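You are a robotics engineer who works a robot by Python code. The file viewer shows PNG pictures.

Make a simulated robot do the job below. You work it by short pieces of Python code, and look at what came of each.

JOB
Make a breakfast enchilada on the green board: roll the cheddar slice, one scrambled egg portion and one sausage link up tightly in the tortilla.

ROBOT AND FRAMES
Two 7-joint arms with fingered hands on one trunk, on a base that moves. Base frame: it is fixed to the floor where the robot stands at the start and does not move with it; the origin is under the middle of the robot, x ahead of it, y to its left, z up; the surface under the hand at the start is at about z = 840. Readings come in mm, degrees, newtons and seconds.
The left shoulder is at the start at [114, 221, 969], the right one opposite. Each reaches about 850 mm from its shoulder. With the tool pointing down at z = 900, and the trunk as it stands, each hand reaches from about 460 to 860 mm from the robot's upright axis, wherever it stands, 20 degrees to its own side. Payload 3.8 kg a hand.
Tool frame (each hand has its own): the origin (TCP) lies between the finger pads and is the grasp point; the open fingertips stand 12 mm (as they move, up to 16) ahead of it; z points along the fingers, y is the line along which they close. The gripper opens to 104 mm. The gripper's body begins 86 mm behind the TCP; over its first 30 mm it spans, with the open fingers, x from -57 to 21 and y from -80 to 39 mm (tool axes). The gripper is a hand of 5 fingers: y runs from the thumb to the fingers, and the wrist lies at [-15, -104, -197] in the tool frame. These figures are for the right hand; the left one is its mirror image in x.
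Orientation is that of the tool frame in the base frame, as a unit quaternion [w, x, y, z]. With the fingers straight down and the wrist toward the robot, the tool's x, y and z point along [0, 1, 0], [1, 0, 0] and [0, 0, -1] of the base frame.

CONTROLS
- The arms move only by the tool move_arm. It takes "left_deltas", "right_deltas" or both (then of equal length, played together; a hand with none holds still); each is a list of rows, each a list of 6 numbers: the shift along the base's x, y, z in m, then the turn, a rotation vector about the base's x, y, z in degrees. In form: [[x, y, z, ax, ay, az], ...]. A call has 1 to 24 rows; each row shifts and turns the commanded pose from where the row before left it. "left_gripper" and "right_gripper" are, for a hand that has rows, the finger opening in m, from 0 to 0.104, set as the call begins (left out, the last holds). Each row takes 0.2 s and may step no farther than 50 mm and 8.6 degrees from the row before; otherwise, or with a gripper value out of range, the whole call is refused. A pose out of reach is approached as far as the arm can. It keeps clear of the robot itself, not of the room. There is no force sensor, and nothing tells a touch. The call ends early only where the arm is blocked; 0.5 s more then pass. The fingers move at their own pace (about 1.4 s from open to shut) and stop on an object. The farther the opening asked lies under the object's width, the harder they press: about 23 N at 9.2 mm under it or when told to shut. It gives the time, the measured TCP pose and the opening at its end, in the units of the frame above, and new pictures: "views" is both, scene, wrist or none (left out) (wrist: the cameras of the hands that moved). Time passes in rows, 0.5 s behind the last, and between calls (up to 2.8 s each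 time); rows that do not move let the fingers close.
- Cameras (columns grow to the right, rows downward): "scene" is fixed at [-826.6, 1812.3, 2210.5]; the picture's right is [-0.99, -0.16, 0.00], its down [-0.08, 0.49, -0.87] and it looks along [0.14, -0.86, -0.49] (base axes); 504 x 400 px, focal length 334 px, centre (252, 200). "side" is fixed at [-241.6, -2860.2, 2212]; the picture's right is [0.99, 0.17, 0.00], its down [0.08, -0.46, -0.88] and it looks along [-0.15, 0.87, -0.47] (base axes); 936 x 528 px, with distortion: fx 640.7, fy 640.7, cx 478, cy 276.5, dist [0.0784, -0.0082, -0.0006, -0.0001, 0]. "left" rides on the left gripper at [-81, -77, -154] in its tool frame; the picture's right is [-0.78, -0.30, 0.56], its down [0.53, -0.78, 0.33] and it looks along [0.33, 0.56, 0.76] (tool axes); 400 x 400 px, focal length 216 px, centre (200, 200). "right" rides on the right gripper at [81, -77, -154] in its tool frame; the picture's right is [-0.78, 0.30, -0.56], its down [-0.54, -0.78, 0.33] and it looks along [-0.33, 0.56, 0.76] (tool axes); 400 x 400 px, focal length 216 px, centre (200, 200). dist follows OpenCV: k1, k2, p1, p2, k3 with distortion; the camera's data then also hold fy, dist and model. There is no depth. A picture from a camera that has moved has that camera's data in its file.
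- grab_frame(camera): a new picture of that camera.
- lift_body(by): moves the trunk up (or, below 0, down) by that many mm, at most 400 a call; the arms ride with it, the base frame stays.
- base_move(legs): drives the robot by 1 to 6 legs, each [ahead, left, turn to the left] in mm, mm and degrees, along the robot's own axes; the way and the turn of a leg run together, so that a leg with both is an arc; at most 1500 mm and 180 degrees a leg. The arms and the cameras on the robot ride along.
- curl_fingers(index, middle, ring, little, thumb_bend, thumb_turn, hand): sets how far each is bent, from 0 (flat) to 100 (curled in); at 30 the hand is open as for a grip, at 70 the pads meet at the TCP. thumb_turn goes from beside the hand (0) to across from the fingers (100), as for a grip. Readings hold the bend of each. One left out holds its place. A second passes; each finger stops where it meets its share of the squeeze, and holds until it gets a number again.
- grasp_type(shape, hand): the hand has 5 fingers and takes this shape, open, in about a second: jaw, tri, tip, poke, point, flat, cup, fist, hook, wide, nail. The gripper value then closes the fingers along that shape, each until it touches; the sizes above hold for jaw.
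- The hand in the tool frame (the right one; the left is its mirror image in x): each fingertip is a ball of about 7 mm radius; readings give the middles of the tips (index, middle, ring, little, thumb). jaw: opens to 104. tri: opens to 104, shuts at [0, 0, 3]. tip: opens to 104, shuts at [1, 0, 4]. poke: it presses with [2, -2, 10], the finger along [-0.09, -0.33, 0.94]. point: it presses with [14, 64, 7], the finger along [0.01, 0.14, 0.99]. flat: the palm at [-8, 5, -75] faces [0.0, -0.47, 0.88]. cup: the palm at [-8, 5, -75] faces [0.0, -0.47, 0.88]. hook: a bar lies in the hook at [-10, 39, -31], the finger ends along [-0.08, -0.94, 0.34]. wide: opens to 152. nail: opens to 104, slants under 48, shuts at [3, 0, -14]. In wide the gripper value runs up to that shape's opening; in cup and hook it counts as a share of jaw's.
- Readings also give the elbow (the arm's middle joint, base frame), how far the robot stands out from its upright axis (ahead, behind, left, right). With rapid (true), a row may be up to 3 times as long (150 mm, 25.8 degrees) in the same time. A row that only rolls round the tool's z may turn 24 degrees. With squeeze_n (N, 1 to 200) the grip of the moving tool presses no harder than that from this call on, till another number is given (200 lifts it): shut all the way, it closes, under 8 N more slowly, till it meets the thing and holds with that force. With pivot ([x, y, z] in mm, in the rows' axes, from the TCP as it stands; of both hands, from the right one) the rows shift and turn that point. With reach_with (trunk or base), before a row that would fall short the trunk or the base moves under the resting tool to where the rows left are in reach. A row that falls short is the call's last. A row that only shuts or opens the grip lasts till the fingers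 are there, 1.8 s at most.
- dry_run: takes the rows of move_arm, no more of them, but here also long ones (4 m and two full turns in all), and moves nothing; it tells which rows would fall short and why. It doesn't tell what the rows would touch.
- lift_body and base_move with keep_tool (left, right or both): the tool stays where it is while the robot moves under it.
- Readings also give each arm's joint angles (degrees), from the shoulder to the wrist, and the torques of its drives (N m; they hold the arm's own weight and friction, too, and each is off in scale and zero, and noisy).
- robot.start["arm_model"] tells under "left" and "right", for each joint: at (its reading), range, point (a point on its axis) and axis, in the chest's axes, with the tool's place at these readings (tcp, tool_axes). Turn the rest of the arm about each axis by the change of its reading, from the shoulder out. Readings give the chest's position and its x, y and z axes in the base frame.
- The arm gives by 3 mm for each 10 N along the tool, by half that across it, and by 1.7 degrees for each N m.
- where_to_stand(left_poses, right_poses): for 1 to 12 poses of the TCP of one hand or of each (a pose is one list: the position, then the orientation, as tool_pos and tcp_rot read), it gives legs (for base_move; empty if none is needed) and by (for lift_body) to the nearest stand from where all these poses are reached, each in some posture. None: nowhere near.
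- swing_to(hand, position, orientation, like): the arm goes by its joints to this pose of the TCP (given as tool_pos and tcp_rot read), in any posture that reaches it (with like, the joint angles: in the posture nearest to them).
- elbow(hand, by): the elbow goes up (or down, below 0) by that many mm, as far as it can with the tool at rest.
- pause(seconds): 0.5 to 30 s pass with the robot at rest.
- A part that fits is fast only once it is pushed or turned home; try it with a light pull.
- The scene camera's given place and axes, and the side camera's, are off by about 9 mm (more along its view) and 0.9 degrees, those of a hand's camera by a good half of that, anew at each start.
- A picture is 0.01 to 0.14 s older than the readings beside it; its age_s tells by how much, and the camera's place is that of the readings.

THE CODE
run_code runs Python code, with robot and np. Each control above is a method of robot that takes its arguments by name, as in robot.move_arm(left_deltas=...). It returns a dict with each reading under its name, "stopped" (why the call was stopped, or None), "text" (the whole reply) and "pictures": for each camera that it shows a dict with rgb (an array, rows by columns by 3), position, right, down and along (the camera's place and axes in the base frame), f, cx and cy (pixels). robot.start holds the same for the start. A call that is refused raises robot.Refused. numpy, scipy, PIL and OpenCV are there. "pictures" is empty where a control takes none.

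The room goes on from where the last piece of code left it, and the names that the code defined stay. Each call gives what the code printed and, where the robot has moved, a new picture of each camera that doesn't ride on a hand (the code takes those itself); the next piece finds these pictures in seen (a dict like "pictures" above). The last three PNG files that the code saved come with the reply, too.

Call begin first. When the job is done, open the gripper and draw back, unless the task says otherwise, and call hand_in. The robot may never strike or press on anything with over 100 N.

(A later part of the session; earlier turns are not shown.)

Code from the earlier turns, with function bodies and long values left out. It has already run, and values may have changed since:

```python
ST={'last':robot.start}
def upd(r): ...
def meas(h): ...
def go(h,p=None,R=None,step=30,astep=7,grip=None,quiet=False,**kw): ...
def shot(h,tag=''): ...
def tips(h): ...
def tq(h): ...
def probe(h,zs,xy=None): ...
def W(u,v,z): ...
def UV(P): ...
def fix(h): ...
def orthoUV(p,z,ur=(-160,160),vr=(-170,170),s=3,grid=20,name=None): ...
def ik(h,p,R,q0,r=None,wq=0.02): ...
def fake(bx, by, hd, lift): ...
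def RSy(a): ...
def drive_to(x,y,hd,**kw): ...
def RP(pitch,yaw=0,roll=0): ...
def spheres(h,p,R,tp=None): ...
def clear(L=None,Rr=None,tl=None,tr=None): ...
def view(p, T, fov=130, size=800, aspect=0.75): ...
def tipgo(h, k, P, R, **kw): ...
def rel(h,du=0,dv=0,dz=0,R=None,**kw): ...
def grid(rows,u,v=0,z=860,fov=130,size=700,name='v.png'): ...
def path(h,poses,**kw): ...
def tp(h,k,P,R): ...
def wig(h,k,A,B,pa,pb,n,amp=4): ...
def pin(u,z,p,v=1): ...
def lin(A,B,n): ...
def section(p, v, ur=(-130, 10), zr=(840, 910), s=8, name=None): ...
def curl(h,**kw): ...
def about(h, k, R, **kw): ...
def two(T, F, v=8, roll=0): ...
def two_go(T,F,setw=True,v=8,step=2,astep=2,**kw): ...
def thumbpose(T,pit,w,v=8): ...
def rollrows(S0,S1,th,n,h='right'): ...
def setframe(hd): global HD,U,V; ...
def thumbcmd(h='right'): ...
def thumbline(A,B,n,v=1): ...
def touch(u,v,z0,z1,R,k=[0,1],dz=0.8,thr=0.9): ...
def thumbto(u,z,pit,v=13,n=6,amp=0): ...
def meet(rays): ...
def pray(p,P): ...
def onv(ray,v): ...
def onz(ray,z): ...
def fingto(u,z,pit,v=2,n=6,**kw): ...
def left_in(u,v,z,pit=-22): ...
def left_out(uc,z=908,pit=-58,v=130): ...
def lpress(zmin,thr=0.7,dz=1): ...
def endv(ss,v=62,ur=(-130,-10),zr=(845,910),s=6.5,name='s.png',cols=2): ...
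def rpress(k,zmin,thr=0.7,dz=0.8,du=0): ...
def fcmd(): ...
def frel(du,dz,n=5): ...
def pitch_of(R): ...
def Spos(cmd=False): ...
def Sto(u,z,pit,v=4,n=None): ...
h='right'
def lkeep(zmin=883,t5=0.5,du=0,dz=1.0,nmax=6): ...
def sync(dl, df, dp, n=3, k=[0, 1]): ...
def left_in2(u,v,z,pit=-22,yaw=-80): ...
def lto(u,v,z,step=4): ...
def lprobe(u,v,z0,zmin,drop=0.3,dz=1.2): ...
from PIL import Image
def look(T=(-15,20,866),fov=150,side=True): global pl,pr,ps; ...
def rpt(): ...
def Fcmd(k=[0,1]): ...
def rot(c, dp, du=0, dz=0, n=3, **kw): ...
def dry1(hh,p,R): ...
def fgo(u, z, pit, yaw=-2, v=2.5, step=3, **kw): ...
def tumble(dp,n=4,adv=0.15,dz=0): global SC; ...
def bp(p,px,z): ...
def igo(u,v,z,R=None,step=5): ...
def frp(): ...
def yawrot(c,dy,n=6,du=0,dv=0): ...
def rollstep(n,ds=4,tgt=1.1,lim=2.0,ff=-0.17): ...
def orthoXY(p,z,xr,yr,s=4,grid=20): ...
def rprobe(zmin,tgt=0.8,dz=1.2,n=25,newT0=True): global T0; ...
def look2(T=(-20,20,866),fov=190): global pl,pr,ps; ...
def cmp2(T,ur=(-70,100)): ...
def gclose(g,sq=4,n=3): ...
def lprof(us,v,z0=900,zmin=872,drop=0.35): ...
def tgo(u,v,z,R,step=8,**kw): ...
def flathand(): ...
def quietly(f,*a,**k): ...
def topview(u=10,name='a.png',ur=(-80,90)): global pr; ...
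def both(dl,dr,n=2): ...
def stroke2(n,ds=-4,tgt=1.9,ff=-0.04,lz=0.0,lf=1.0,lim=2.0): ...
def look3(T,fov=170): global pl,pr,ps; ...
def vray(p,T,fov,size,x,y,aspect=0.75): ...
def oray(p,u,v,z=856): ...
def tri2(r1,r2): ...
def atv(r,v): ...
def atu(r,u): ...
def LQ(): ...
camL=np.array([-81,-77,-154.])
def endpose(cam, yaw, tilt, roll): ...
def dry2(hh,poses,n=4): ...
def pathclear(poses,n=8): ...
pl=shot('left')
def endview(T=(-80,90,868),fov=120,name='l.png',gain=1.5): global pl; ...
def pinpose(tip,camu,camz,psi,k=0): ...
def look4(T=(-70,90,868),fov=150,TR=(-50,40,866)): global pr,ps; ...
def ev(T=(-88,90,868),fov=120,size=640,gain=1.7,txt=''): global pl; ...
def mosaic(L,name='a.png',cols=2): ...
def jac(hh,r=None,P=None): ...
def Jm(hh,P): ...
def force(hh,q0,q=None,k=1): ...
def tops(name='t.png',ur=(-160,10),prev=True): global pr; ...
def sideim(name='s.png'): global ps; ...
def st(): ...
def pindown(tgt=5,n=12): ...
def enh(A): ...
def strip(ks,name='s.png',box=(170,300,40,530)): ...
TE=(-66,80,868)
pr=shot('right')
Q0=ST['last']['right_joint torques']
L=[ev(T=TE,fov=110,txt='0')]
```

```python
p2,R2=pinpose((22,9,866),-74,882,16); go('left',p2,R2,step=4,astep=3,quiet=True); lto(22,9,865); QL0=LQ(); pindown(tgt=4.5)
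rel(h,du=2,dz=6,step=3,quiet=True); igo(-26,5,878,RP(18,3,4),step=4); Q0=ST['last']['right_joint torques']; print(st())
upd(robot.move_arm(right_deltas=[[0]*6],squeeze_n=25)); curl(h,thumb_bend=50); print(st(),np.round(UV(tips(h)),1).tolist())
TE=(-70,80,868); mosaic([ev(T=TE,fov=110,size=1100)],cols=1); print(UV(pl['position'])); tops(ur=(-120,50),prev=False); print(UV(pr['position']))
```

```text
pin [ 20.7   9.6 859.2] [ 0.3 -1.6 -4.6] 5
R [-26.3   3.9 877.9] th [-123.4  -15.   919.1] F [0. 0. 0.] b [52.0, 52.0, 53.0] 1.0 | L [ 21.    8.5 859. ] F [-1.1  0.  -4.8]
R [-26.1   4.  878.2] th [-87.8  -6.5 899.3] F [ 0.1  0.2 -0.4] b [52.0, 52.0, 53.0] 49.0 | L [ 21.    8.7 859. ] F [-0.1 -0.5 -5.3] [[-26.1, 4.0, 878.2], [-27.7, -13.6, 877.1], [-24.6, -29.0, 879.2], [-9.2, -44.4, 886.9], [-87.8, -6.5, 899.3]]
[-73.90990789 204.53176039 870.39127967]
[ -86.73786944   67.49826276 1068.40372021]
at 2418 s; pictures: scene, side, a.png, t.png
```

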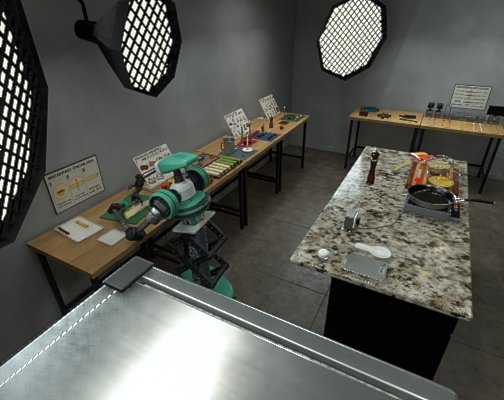

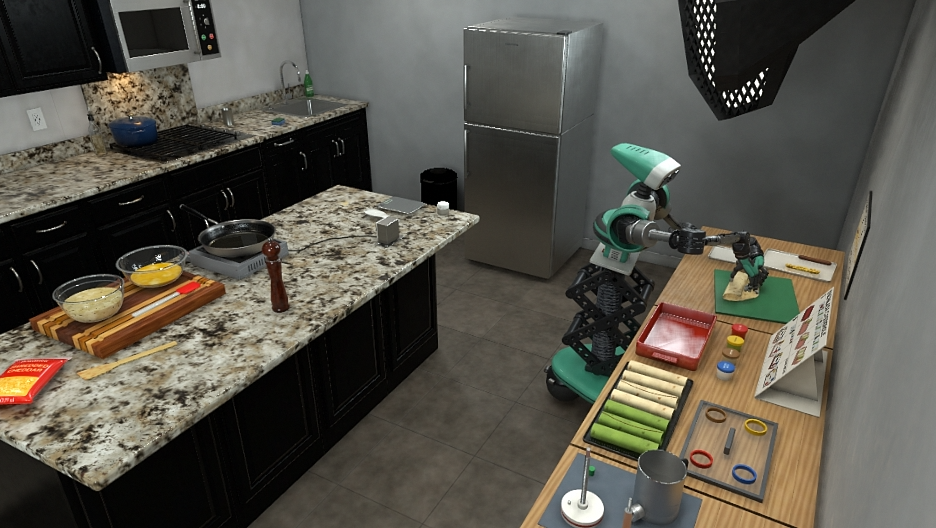

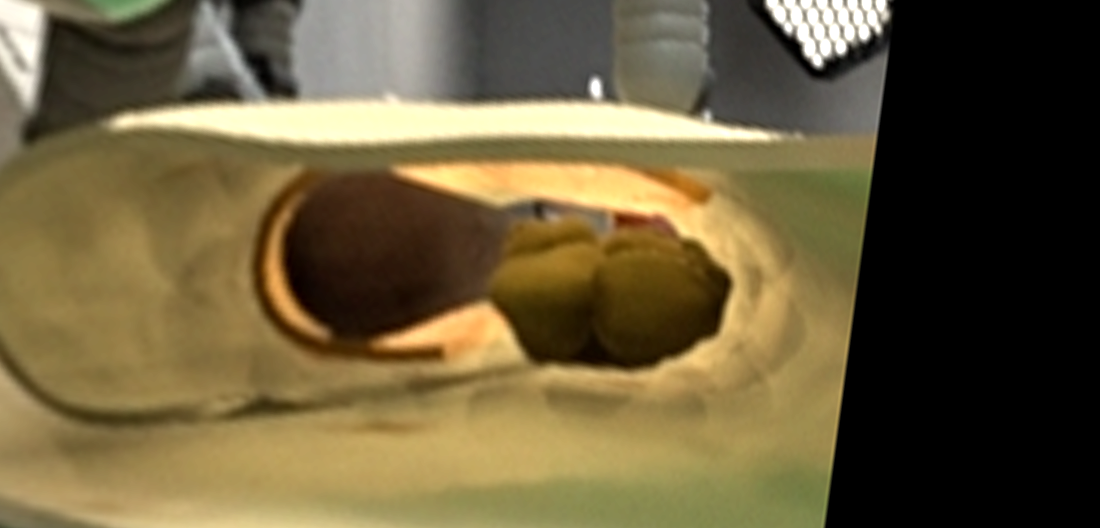

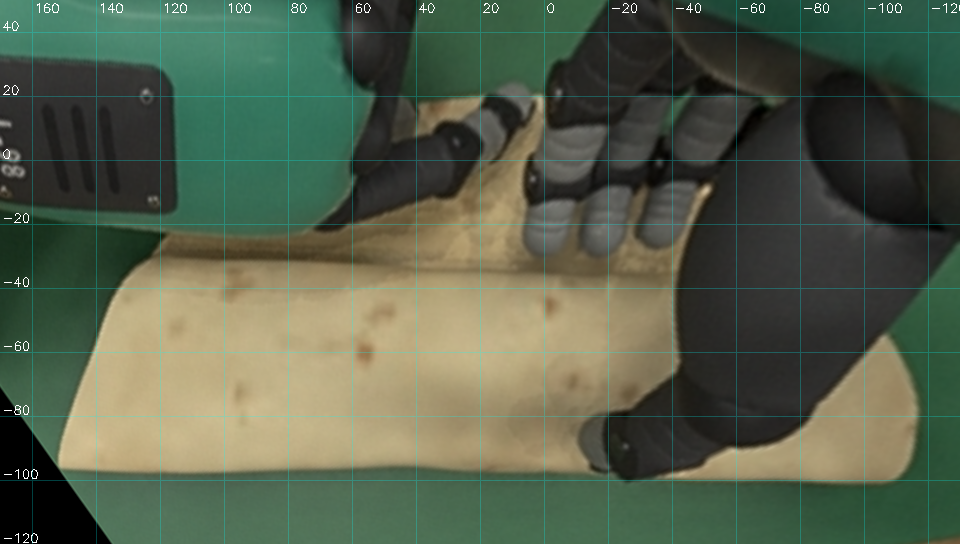

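```python
import inspect
print(st())
E0=ev(TE,fov=110,size=900,txt='now'); Image.fromarray(E0).save('a.png')
tops(prev=False)
pr=shot('right'); Image.fromarray(pr['rgb']).resize((800,800),Image.LANCZOS).save('b.png')
```

```text
R [-26.1   4.  878.2] th [-87.8  -6.5 899.3] F [ 0.1  0.2 -0.4] b [52.0, 52.0, 53.0] 49.0 | L [ 21.    8.7 859. ] F [-0.1 -0.5 -5.3]
at 2418 s; pictures: a.png, t.png, b.png
```

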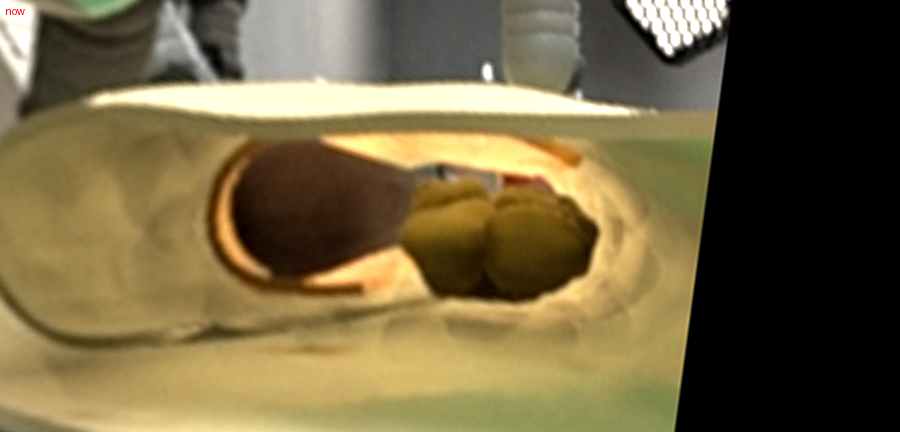

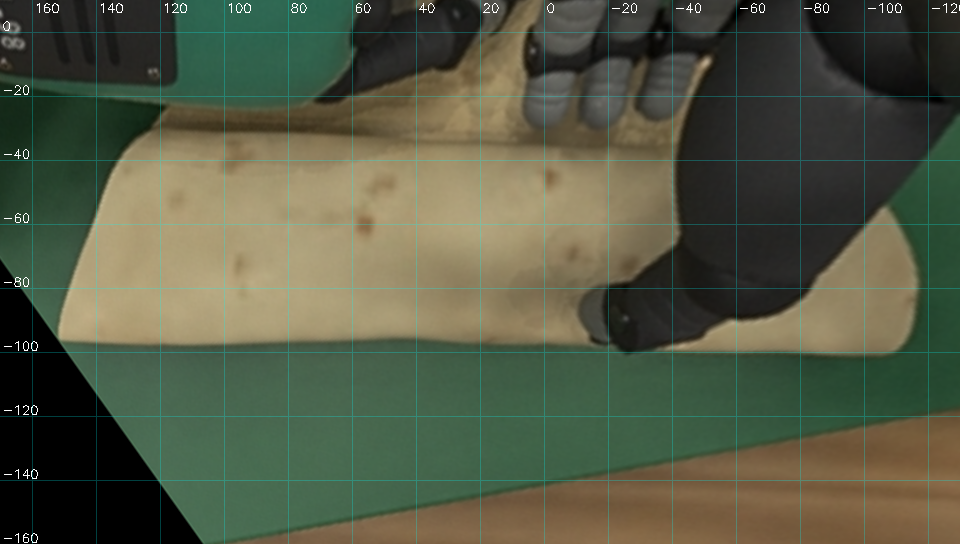

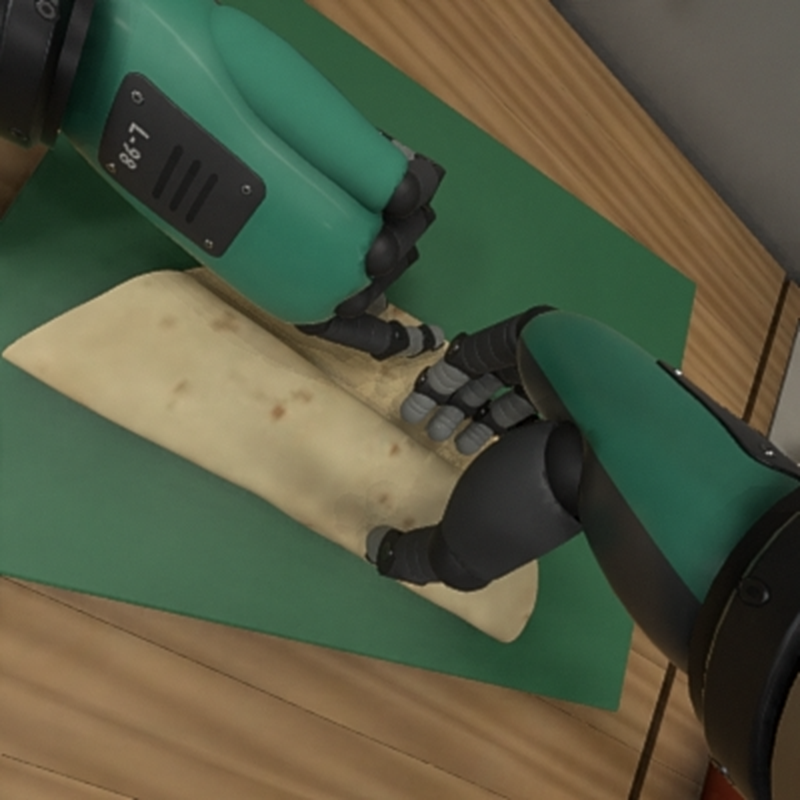

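```python
L=[]
for i in range(4):
    rel(h,dz=-4,step=2,quiet=True); print(st())
    if i in (1,3): L.append(ev(TE,fov=110,size=640,txt=f'down{i}'))
    if force(h,Q0)[2]<-3: break
mosaic(L)
```

```text
R [-28.2   3.6 872.3] th [-89.4  -6.5 893.1] F [ 0.4  0.3 -0.6] b [52.0, 52.0, 53.0] 49.0 | L [ 21.    8.5 859. ] F [-0.3 -0.6 -5.2]
R [-27.6   4.5 869.9] th [-88.9  -5.7 890.7] F [ 0.2  0.4 -0.5] b [52.0, 52.0, 53.0] 49.0 | L [ 21.    8.6 859. ] F [-0.3 -0.5 -5.4]
R [-25.4   5.2 867. ] th [-86.7  -5.  887.8] F [ 0.1  0.3 -1. ] b [52.0, 52.0, 53.0] 49.0 | L [ 21.    8.6 859. ] F [-0.5 -0.4 -5.1]
R [-26.6   3.6 864. ] th [-89.4  -8.  885.5] F [ 0.4  0.2 -5.6] b [52.0, 52.0, 53.0] 48.0 | L [ 20.7   9.2 859.3] F [-0.1 -0.5 -5. ]
at 2421 s; pictures: scene, side, a.png
```

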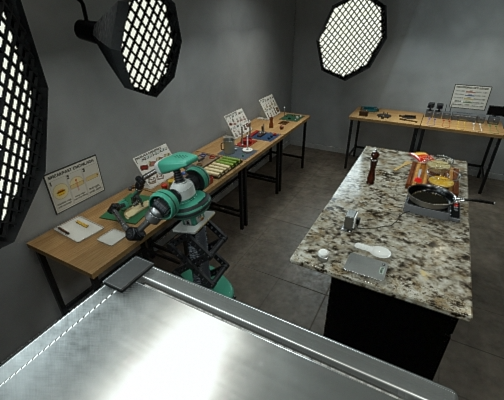

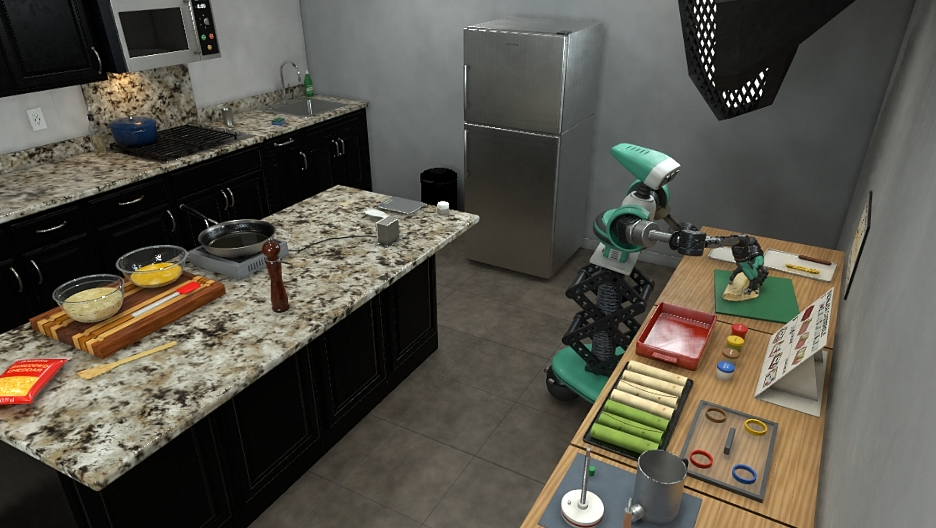

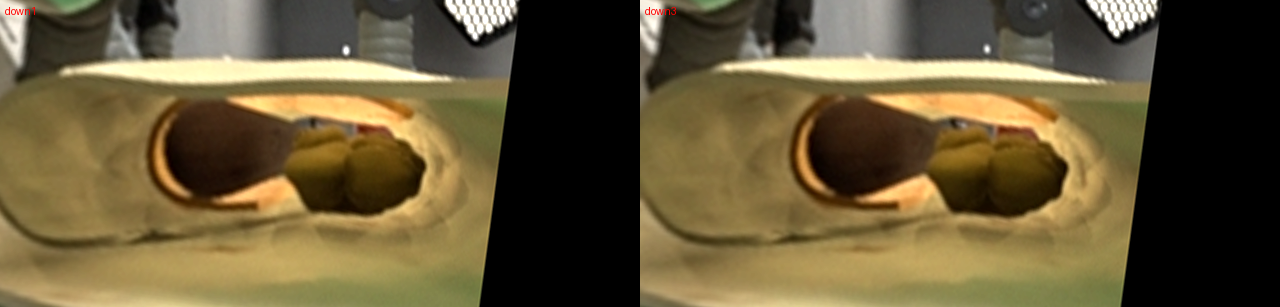

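```python
L=[]
curl(h,index=53,middle=53,ring=54); print(st())
for i in range(4):
    F=force(h,Q0)
    dz=float(np.clip((-F[2]-3)*0.25,-1.2,0.8))
    rel(h,du=-2.5,dz=dz,step=2,quiet=True); print(st())
    L.append(ev(TE,fov=110,size=640,txt=f'back{i}'))
    if abs(force(h,Q0)[0])>6: break
mosaic(L)
```

```text
R [-27.7   2.8 864.2] th [-89.4  -8.  885.6] F [ 0.6  0.5 -5.6] b [53.0, 53.0, 54.0] 49.0 | L [ 20.9   9.2 859.1] F [-0.5 -0.1 -4.5]
R [-28.7   4.4 865.1] th [-90.3  -6.3 886.5] F [ 0.6  0.2 -5. ] b [53.0, 53.0, 54.0] 49.0 | L [ 20.5   9.2 859.1] F [ 0.4 -0.6 -4.9]
R [-34.1   3.8 864.6] th [-95.   -5.9 885.4] F [-0.2 -0.  -3.1] b [53.0, 53.0, 54.0] 49.0 | L [ 20.8   8.9 859. ] F [ 0.1  0.1 -4.5]
R [-34.4   5.3 865.7] th [-95.4  -4.6 886.4] F [-1.2  0.3 -2.8] b [53.0, 53.0, 54.0] 49.0 | L [ 20.9   8.9 859. ] F [-0.   0.3 -4.6]
R [-36.8   3.2 863.3] th [-97.1  -6.9 883.9] F [-2.4 -0.1 -3.8] b [52.0, 53.0, 54.0] 49.0 | L [ 20.7   9.1 859. ] F [ 0.7 -0.4 -4.9]
at 2426 s; pictures: scene, side, a.png
```

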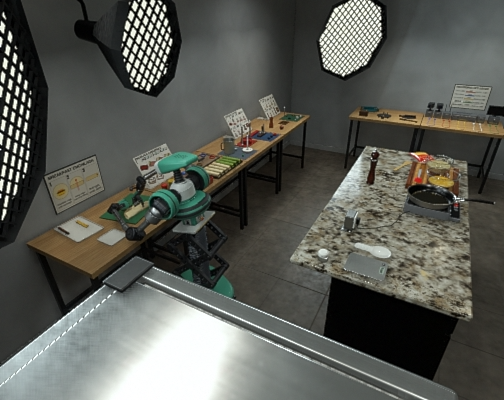

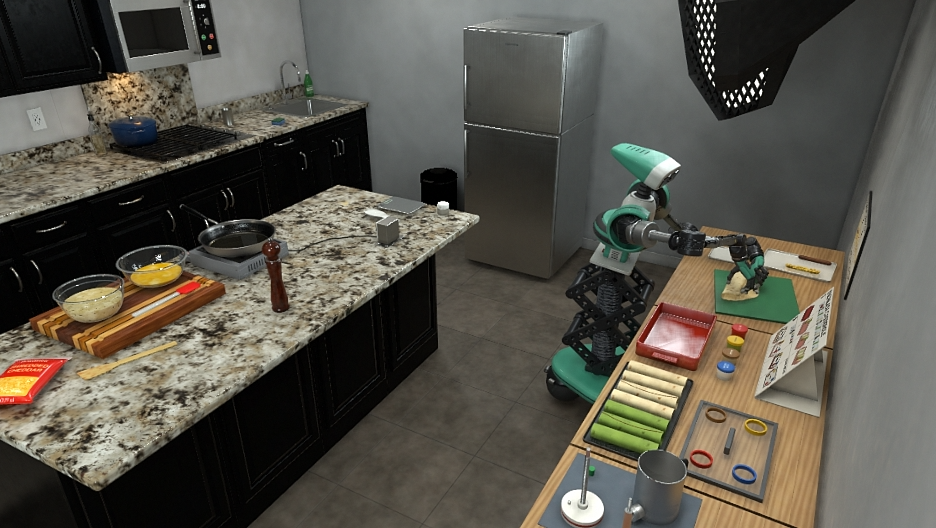

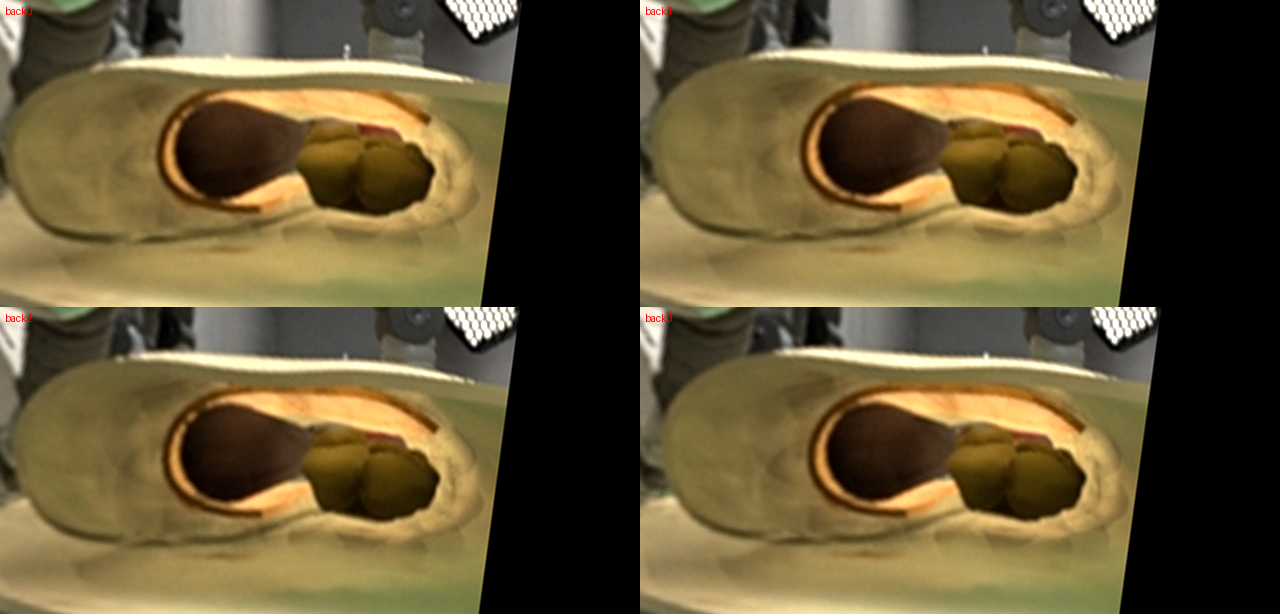

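```python
E1=ev(TE,fov=110,size=1000,txt='now'); 
Image.fromarray(np.vstack([np.array(Image.fromarray(E0).resize((1000,E1.shape[0]))),E1])).save('a.png')
tops()
print(st())
```

```text
R [-36.8   3.2 863.3] th [-97.1  -6.9 883.9] F [-2.4 -0.1 -3.8] b [52.0, 53.0, 54.0] 49.0 | L [ 20.7   9.1 859. ] F [ 0.7 -0.4 -4.9]
at 2426 s; pictures: a.png, t.png
```

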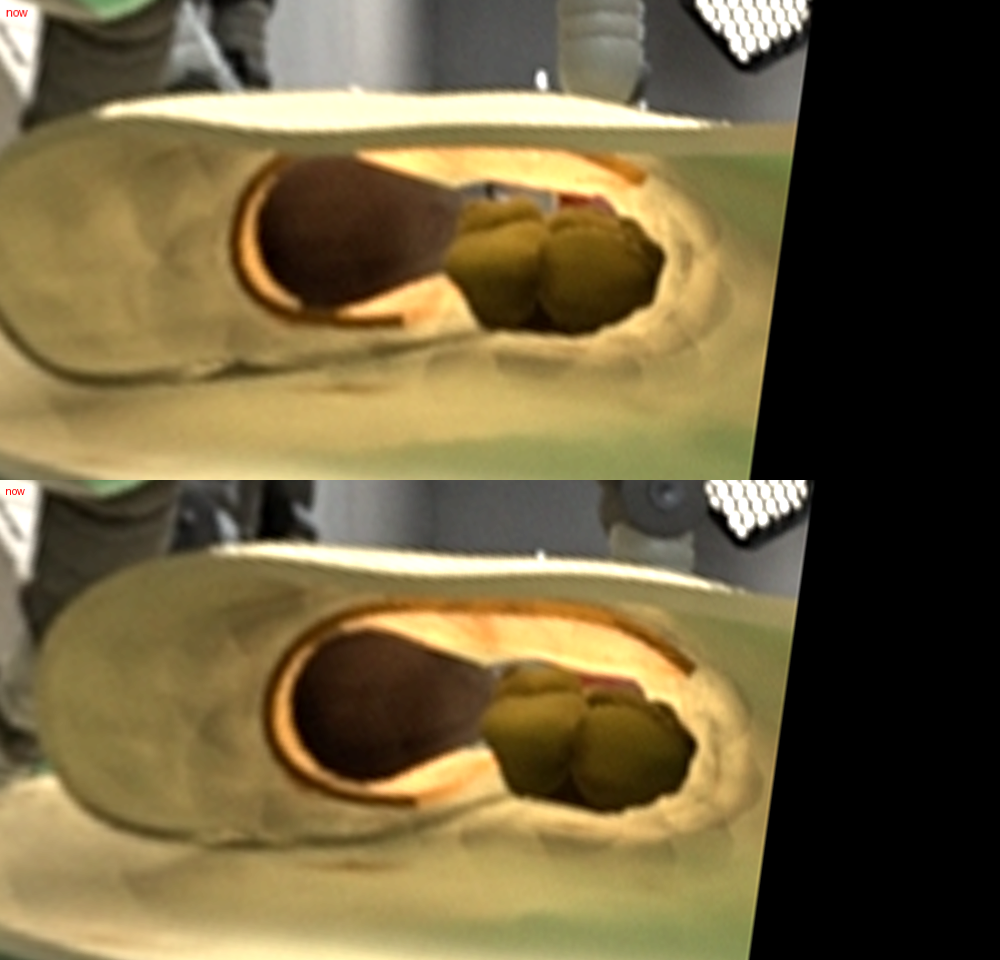

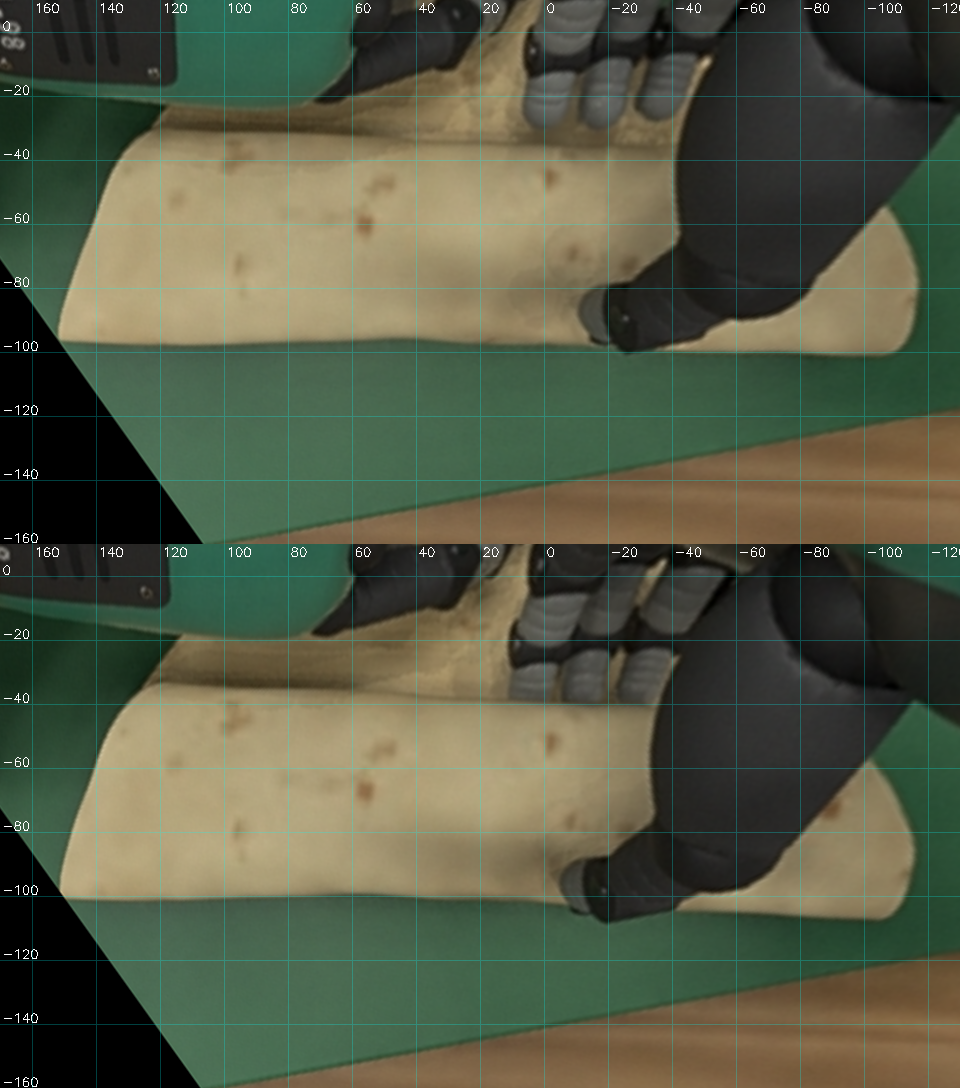

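```python
L=[ev(TE,fov=110,size=640,txt='before')]
curl(h,index=49,middle=49,ring=50); print(st()); L.append(ev(TE,fov=110,size=640,txt='open49'))
for i in range(2):
    F=force(h,Q0)
    dz=float(np.clip((-F[2]-3.5)*0.25,-1.2,0.8))-0.8
    rel(h,du=-2.5,dz=dz,step=2,quiet=True); print(st())
    L.append(ev(TE,fov=110,size=640,txt=f'back{i}'))
mosaic(L)
```

```text
R [-33.9   4.2 861.4] th [-98.2  -5.7 884.6] F [ 0.4  0.2 -3.2] b [50.0, 49.0, 50.0] 50.0 | L [ 20.5   9.1 859. ] F [ 0.6 -0.3 -4.8]
R [-36.4   3.7 860.8] th [-100.8   -6.2  883.8] F [-0.4 -0.2 -3.2] b [49.0, 49.0, 50.0] 50.0 | L [ 20.6   9.1 859. ] F [ 0.5 -0.2 -4.7]
R [-36.4   5.4 861.7] th [-102.    -5.5  883.5] F [-2.3  0.3 -3. ] b [49.0, 48.0, 50.0] 50.0 | L [ 20.6   9.  859. ] F [ 0.5 -0.2 -4.8]
at 2428 s; pictures: scene, side, a.png
```

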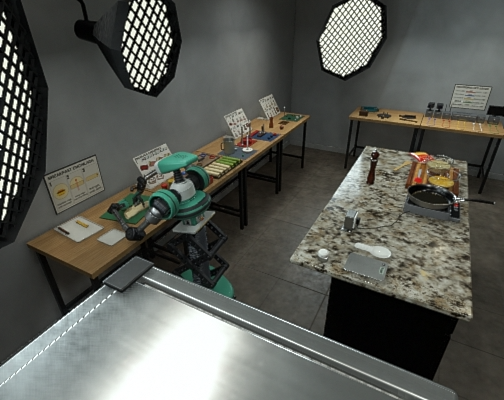

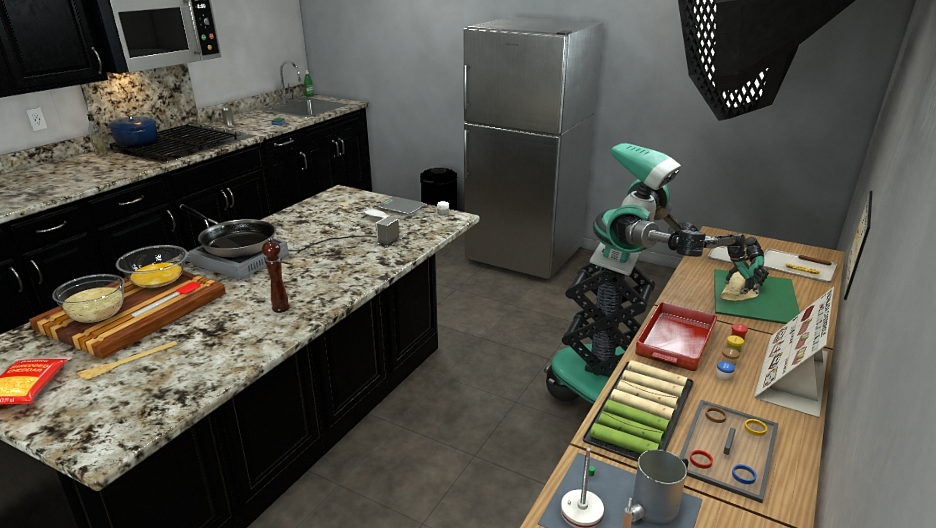

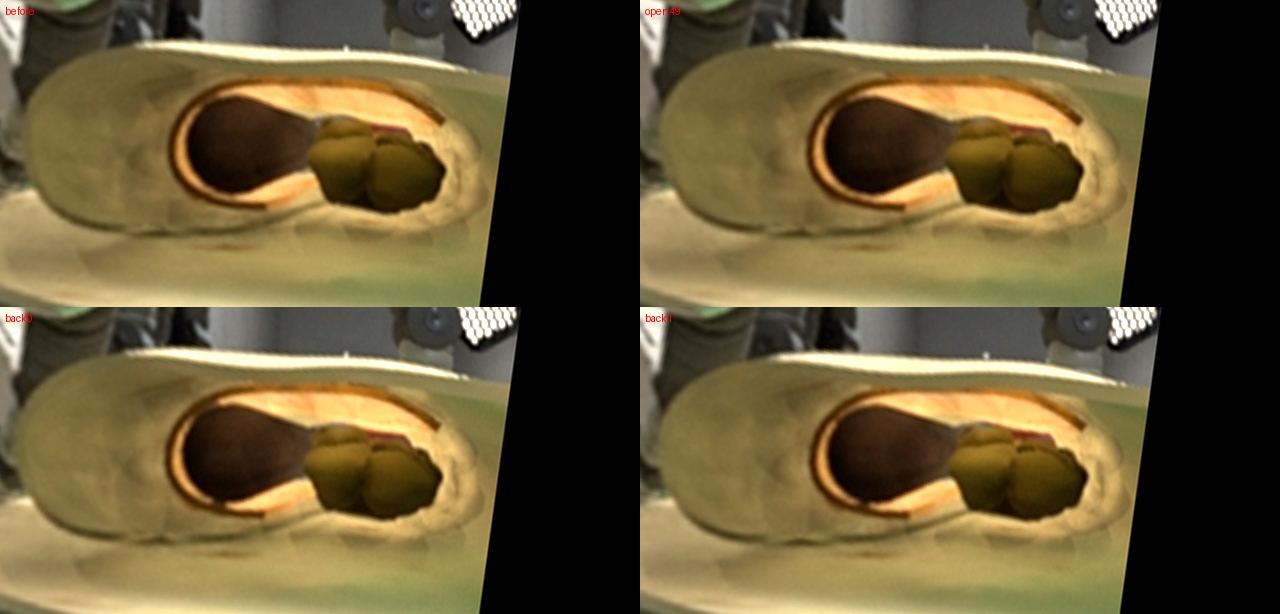

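```python
tops()
E1=ev(TE,fov=110,size=1000,txt='now'); Image.fromarray(E1).save('a.png')
print(np.round(UV(tips(h)),1))
```

```text
[[ -36.4    5.4  861.7]
 [ -35.9  -11.8  861.1]
 [ -36.8  -27.9  864. ]
 [ -23.6  -43.1  871.8]
 [-102.    -5.5  883.5]]
at 2428 s; pictures: t.png, a.png
```

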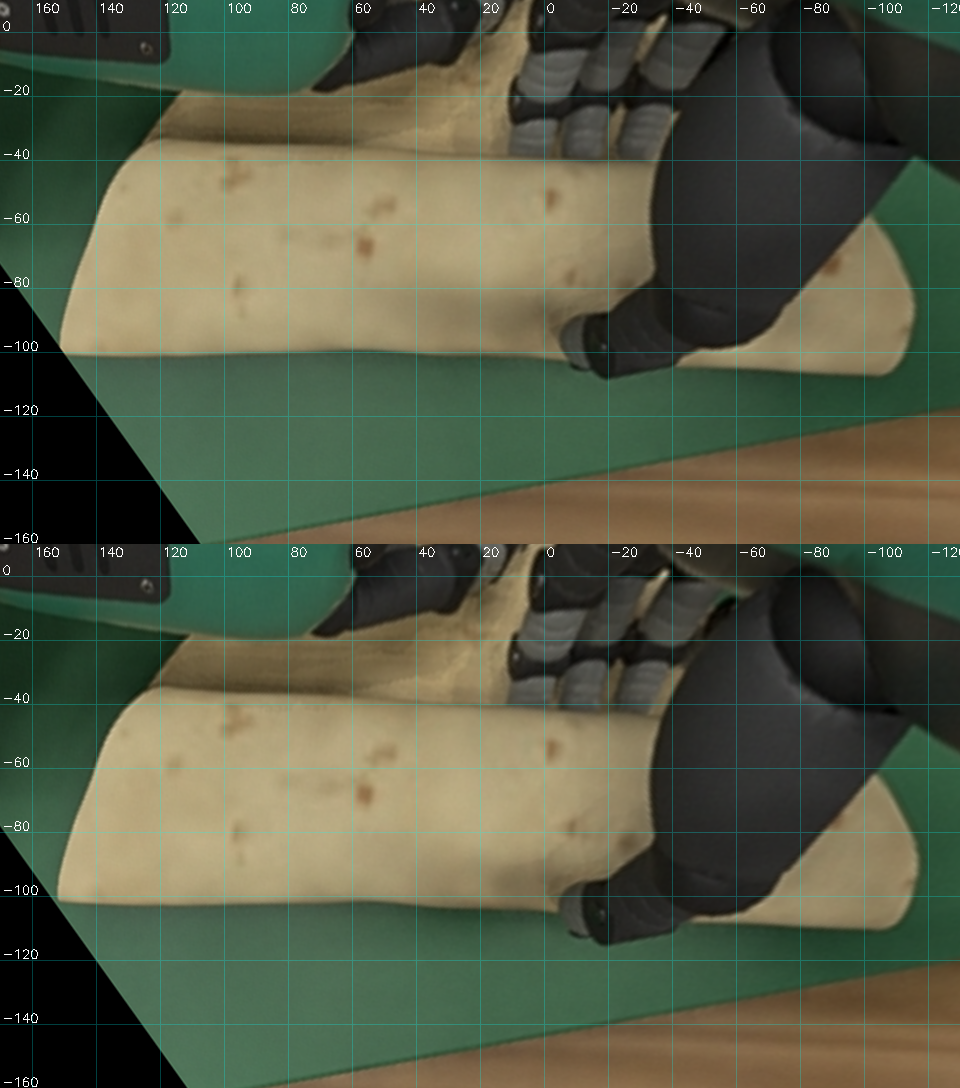

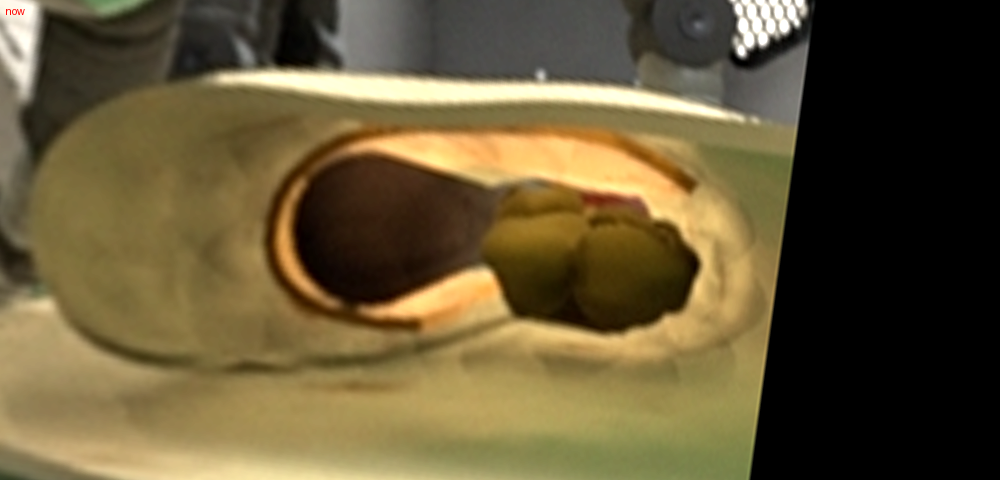

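```python
L=[]
rel(h,du=5,dz=1.5,step=2,quiet=True); print(st())
rel(h,du=5,dz=1.5,step=2,quiet=True); print(st()); L.append(ev(TE,fov=110,size=640,txt='fwd10'))
rel(h,du=4,dz=1.5,step=2,quiet=True); print(st())
rel(h,du=3,dz=12,step=3,quiet=True); print(st()); L.append(ev(TE,fov=110,size=640,txt='off'))
mosaic(L); tops()
```

```text
R [-36.9   4.9 861.4] th [-101.3   -5.5  882.6] F [ 0.7  0.4 -1.8] b [49.0, 49.0, 50.0] 50.0 | L [ 20.5   8.9 859.1] F [ 0.6  0.  -4.9]
R [-30.9   2.8 862.4] th [-95.3  -7.7 883.6] F [ 0.2 -0.5  0.2] b [49.0, 49.0, 50.0] 50.0 | L [ 21.5   8.8 859.2] F [-0.   0.7 -4.9]
R [-26.3   4.5 865. ] th [-90.7  -5.9 886.2] F [ 0.3 -0.2 -0.3] b [49.0, 49.0, 50.0] 50.0 | L [ 21.6   9.6 859.8] F [ 1.2 -0.9 -4.7]
R [-24.7   5.2 877.4] th [-87.6  -3.9 899. ] F [0.  0.1 0.1] b [49.0, 49.0, 50.0] 50.0 | L [ 19.9   8.8 858.6] F [ 0.7 -0.6 -4.9]
at 2433 s; pictures: scene, side, a.png, t.png
```

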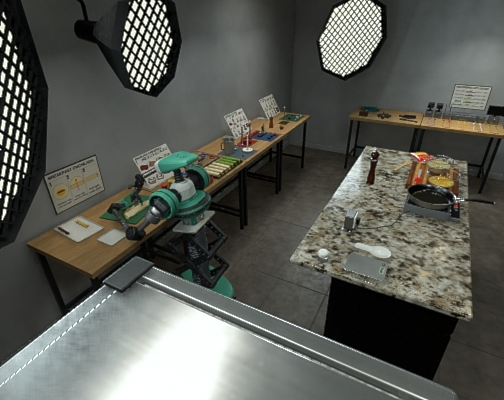

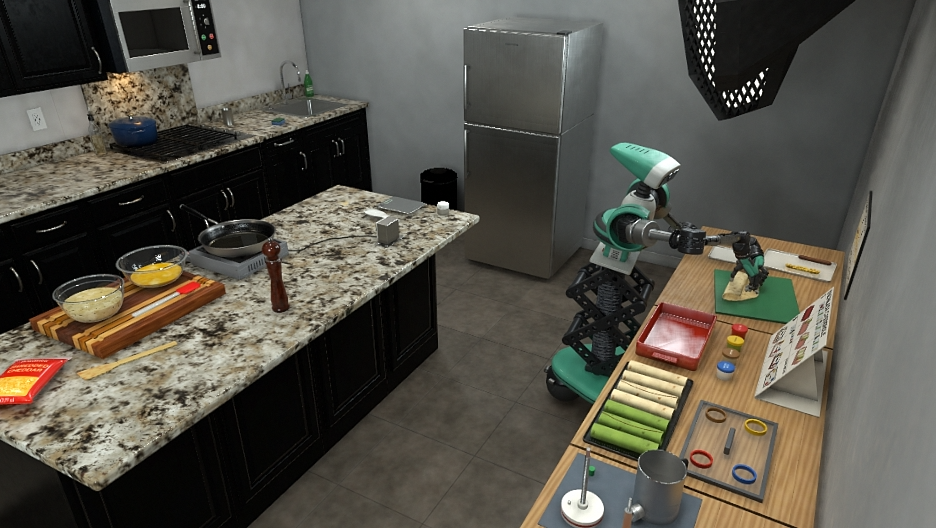

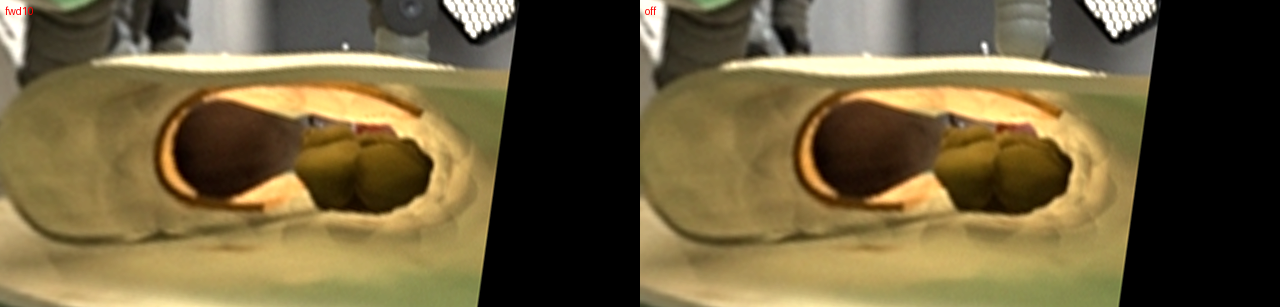

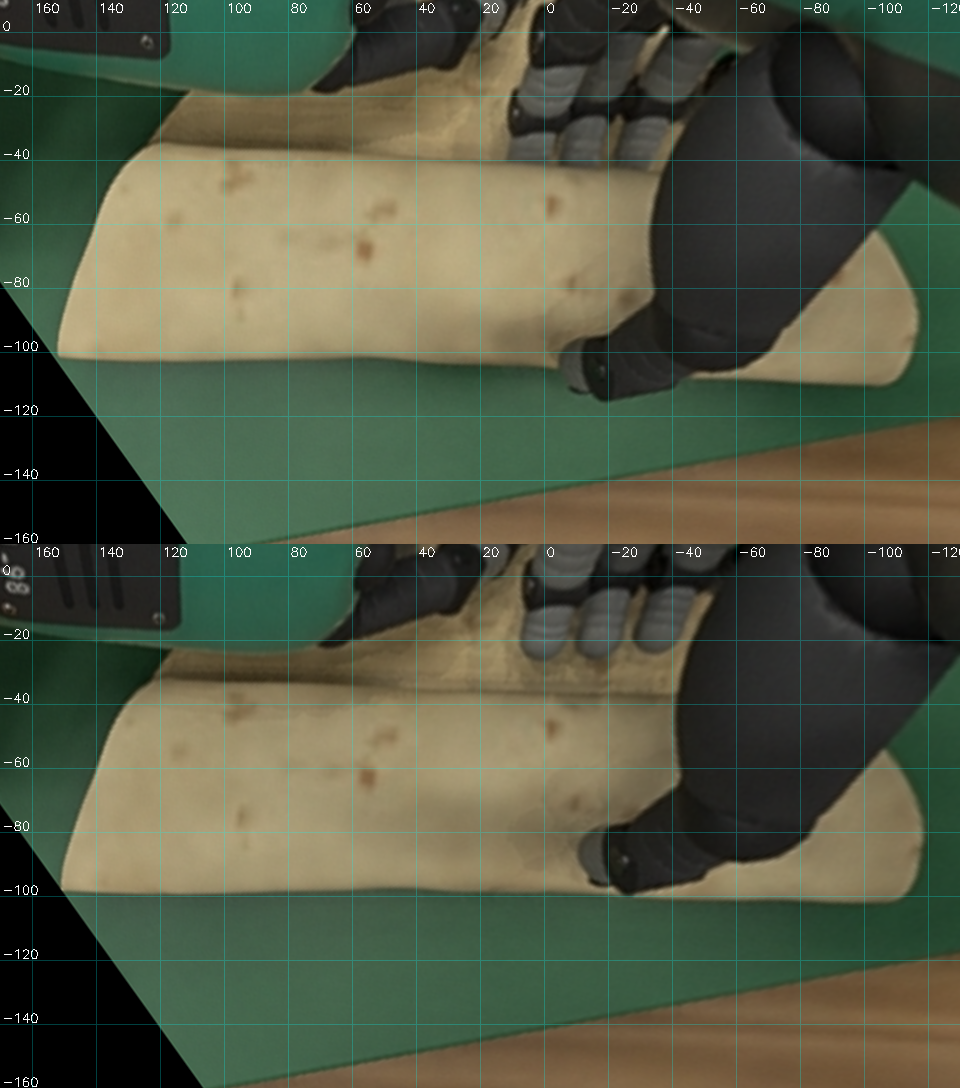

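```python
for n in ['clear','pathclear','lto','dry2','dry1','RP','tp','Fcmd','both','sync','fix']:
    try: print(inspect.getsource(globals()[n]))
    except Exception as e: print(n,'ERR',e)
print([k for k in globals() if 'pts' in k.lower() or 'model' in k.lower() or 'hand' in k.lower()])
pL,RL=meas('left')
for nm,q in dict(tcp=[0,0,0],wrist=[15,-104,-197],palm=[8,5,-75],cam=camL,c1=[58,-52,-129],c2=[-27,-52,-129],c3=[58,41,-86],c4=[-21,41,-86]).items(): print(nm,np.round(UV(np.array([pL+RL.apply(np.array(q,float))]))[0],1))
print(np.round(UV(tips('left')),1)); print(ST['last']['left_elbow'] if 'left_elbow' in ST['last'] else [k for k in ST['last']])
```

```text
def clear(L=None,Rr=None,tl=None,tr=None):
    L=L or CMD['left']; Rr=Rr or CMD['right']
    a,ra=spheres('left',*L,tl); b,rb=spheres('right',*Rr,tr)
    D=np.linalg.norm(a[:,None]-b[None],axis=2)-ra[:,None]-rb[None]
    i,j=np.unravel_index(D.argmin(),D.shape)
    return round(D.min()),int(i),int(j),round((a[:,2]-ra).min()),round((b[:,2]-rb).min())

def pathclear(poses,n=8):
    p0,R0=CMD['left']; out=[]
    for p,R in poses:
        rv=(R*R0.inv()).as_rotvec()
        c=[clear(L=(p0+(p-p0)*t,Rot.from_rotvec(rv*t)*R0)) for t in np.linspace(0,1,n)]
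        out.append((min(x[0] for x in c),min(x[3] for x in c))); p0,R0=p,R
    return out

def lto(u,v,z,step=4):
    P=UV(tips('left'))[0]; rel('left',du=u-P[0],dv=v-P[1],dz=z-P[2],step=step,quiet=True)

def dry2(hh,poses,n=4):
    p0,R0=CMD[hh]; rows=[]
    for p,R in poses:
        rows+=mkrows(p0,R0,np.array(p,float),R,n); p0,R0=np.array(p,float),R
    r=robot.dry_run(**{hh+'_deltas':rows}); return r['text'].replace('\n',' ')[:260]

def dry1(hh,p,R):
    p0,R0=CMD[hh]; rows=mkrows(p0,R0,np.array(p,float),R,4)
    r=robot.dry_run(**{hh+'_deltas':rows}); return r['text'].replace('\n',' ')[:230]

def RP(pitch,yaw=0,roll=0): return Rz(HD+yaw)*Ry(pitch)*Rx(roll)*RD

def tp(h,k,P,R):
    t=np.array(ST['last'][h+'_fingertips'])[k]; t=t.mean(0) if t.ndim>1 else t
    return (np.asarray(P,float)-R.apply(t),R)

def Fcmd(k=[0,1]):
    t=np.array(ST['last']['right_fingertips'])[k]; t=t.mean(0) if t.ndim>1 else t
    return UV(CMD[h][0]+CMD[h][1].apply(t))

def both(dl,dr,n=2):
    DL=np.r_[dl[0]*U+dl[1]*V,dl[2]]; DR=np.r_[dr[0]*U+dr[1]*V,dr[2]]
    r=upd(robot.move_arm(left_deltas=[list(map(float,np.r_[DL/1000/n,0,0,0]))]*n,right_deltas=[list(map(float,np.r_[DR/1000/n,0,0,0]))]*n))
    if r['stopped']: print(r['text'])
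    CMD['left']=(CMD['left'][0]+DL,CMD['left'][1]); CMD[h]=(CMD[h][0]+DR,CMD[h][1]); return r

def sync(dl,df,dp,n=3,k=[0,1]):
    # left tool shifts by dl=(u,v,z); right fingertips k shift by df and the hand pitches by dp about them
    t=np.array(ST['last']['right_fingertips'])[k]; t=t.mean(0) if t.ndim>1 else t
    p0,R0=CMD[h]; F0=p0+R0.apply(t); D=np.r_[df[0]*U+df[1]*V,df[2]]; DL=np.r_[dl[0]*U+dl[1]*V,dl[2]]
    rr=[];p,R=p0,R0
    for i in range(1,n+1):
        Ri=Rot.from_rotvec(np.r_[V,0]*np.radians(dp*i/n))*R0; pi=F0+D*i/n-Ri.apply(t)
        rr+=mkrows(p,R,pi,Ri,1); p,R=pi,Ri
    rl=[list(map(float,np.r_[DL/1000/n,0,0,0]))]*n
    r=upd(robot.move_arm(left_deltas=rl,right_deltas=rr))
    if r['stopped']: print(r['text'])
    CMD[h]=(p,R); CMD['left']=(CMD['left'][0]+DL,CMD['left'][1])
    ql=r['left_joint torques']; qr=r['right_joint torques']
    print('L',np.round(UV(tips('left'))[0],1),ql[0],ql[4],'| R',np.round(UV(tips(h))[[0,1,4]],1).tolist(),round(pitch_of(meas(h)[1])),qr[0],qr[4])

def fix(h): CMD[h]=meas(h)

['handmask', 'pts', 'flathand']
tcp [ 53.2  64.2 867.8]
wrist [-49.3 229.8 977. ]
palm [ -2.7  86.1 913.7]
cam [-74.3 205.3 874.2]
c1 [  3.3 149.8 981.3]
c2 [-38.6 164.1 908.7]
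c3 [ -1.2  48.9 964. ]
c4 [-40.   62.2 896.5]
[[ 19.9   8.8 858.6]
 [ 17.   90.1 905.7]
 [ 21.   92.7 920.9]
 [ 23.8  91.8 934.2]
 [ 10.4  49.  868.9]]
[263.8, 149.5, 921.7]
at 2433 s; pictures: none, as the robot has not moved
```

```python
def boxd(L):
    a,ra=spheres('left',*L,None); P=UV(a)
    lo=np.array([-100,-120,800]); hi=np.array([55,152,918])
    d=np.linalg.norm(np.maximum(0,np.maximum(lo-P,P-hi)),axis=1)-ra; return round(d.min()),round((P[:,2]-ra).min())
ax=np.array([0.33,0.56,0.76]); ax/=np.linalg.norm(ax)
def vang(L,T):
    c=L[0]+L[1].apply(camL); d=L[1].inv().apply(W(*T)-c)
    r=np.array([-0.78,-0.30,0.56]); dn=np.array([0.53,-0.78,0.33])
    return np.round([200+216*(d@r)/(d@ax),200+216*(d@dn)/(d@ax)])
Rposes=[tp(h,0,W(-57,5,891),RP(18,3,4)),tp(h,0,W(-5,5,885),RP(18,3,4)),tp(h,0,W(50,5,900),RP(35,3,4))]
for tip in [(20,70,955),(30,90,945),(20,100,945),(30,110,935),(10,120,940)]:
    for psi in (0,16,30):
        L=pinpose(tip,-45,895,psi); c=UV(np.array([L[0]+L[1].apply(camL)]))[0]
        print(tip,psi,np.round(c),boxd(L),[clear(L=L,Rr=r_)[0] for r_ in Rposes],vang(L,(-100,150,851)),vang(L,(-60,60,870)),vang(L,(50,150,851)))
```

```text
(20, 70, 955) 0 [-45. 270. 895.] (13, 864) [64, 44, 49] [399. -78.] [291.  81.] [324. 267.]
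(20, 70, 955) 16 [-45. 270. 895.] (22, 864) [64, 44, 49] [ 325. -136.] [262.  55.] [346. 228.]
(20, 70, 955) 30 [-45. 270. 895.] (24, 864) [64, 44, 49] [ 246. -167.] [230.  41.] [356. 190.]
(30, 90, 945) 0 [-45. 289. 895.] (9, 865) [84, 64, 72] [362. -61.] [277.  71.] [304. 235.]
(30, 90, 945) 16 [-45. 289. 895.] (14, 865) [84, 64, 72] [ 292. -107.] [245.  49.] [317. 203.]
(30, 90, 945) 30 [-45. 289. 895.] (16, 864) [84, 64, 72] [ 221. -129.] [213.  39.] [321. 172.]
(20, 100, 945) 0 [-45. 303. 895.] (11, 865) [87, 73, 81] [343. -19.] [274.  86.] [300. 237.]
(20, 100, 945) 16 [-45. 303. 895.] (14, 865) [87, 73, 81] [285. -59.] [247.  66.] [313. 205.]
(20, 100, 945) 30 [-45. 303. 895.] (16, 864) [87, 73, 81] [225. -79.] [218.  55.] [318. 175.]
(30, 110, 935) 0 [-45. 311. 895.] (3, 866) [100, 84, 92] [326. -27.] [263.  75.] [286. 219.]
(30, 110, 935) 16 [-45. 311. 895.] (6, 865) [100, 84, 92] [266. -62.] [232.  58.] [295. 192.]
(30, 110, 935) 30 [-45. 311. 895.] (7, 865) [100, 84, 92] [207. -77.] [202.  50.] [296. 167.]
(10, 120, 940) 0 [-45. 327. 895.] (10, 865) [100, 93, 102] [316.  23.] [264. 102.] [287. 232.]
(10, 120, 940) 16 [-45. 327. 895.] (12, 865) [100, 93, 102] [270.  -9.] [242.  84.] [300. 205.]
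(10, 120, 940) 30 [-45. 327. 895.] (12, 865) [100, 93, 102] [223. -25.] [218.  74.] [305. 178.]
at 2433 s; pictures: none, as the robot has not moved
```

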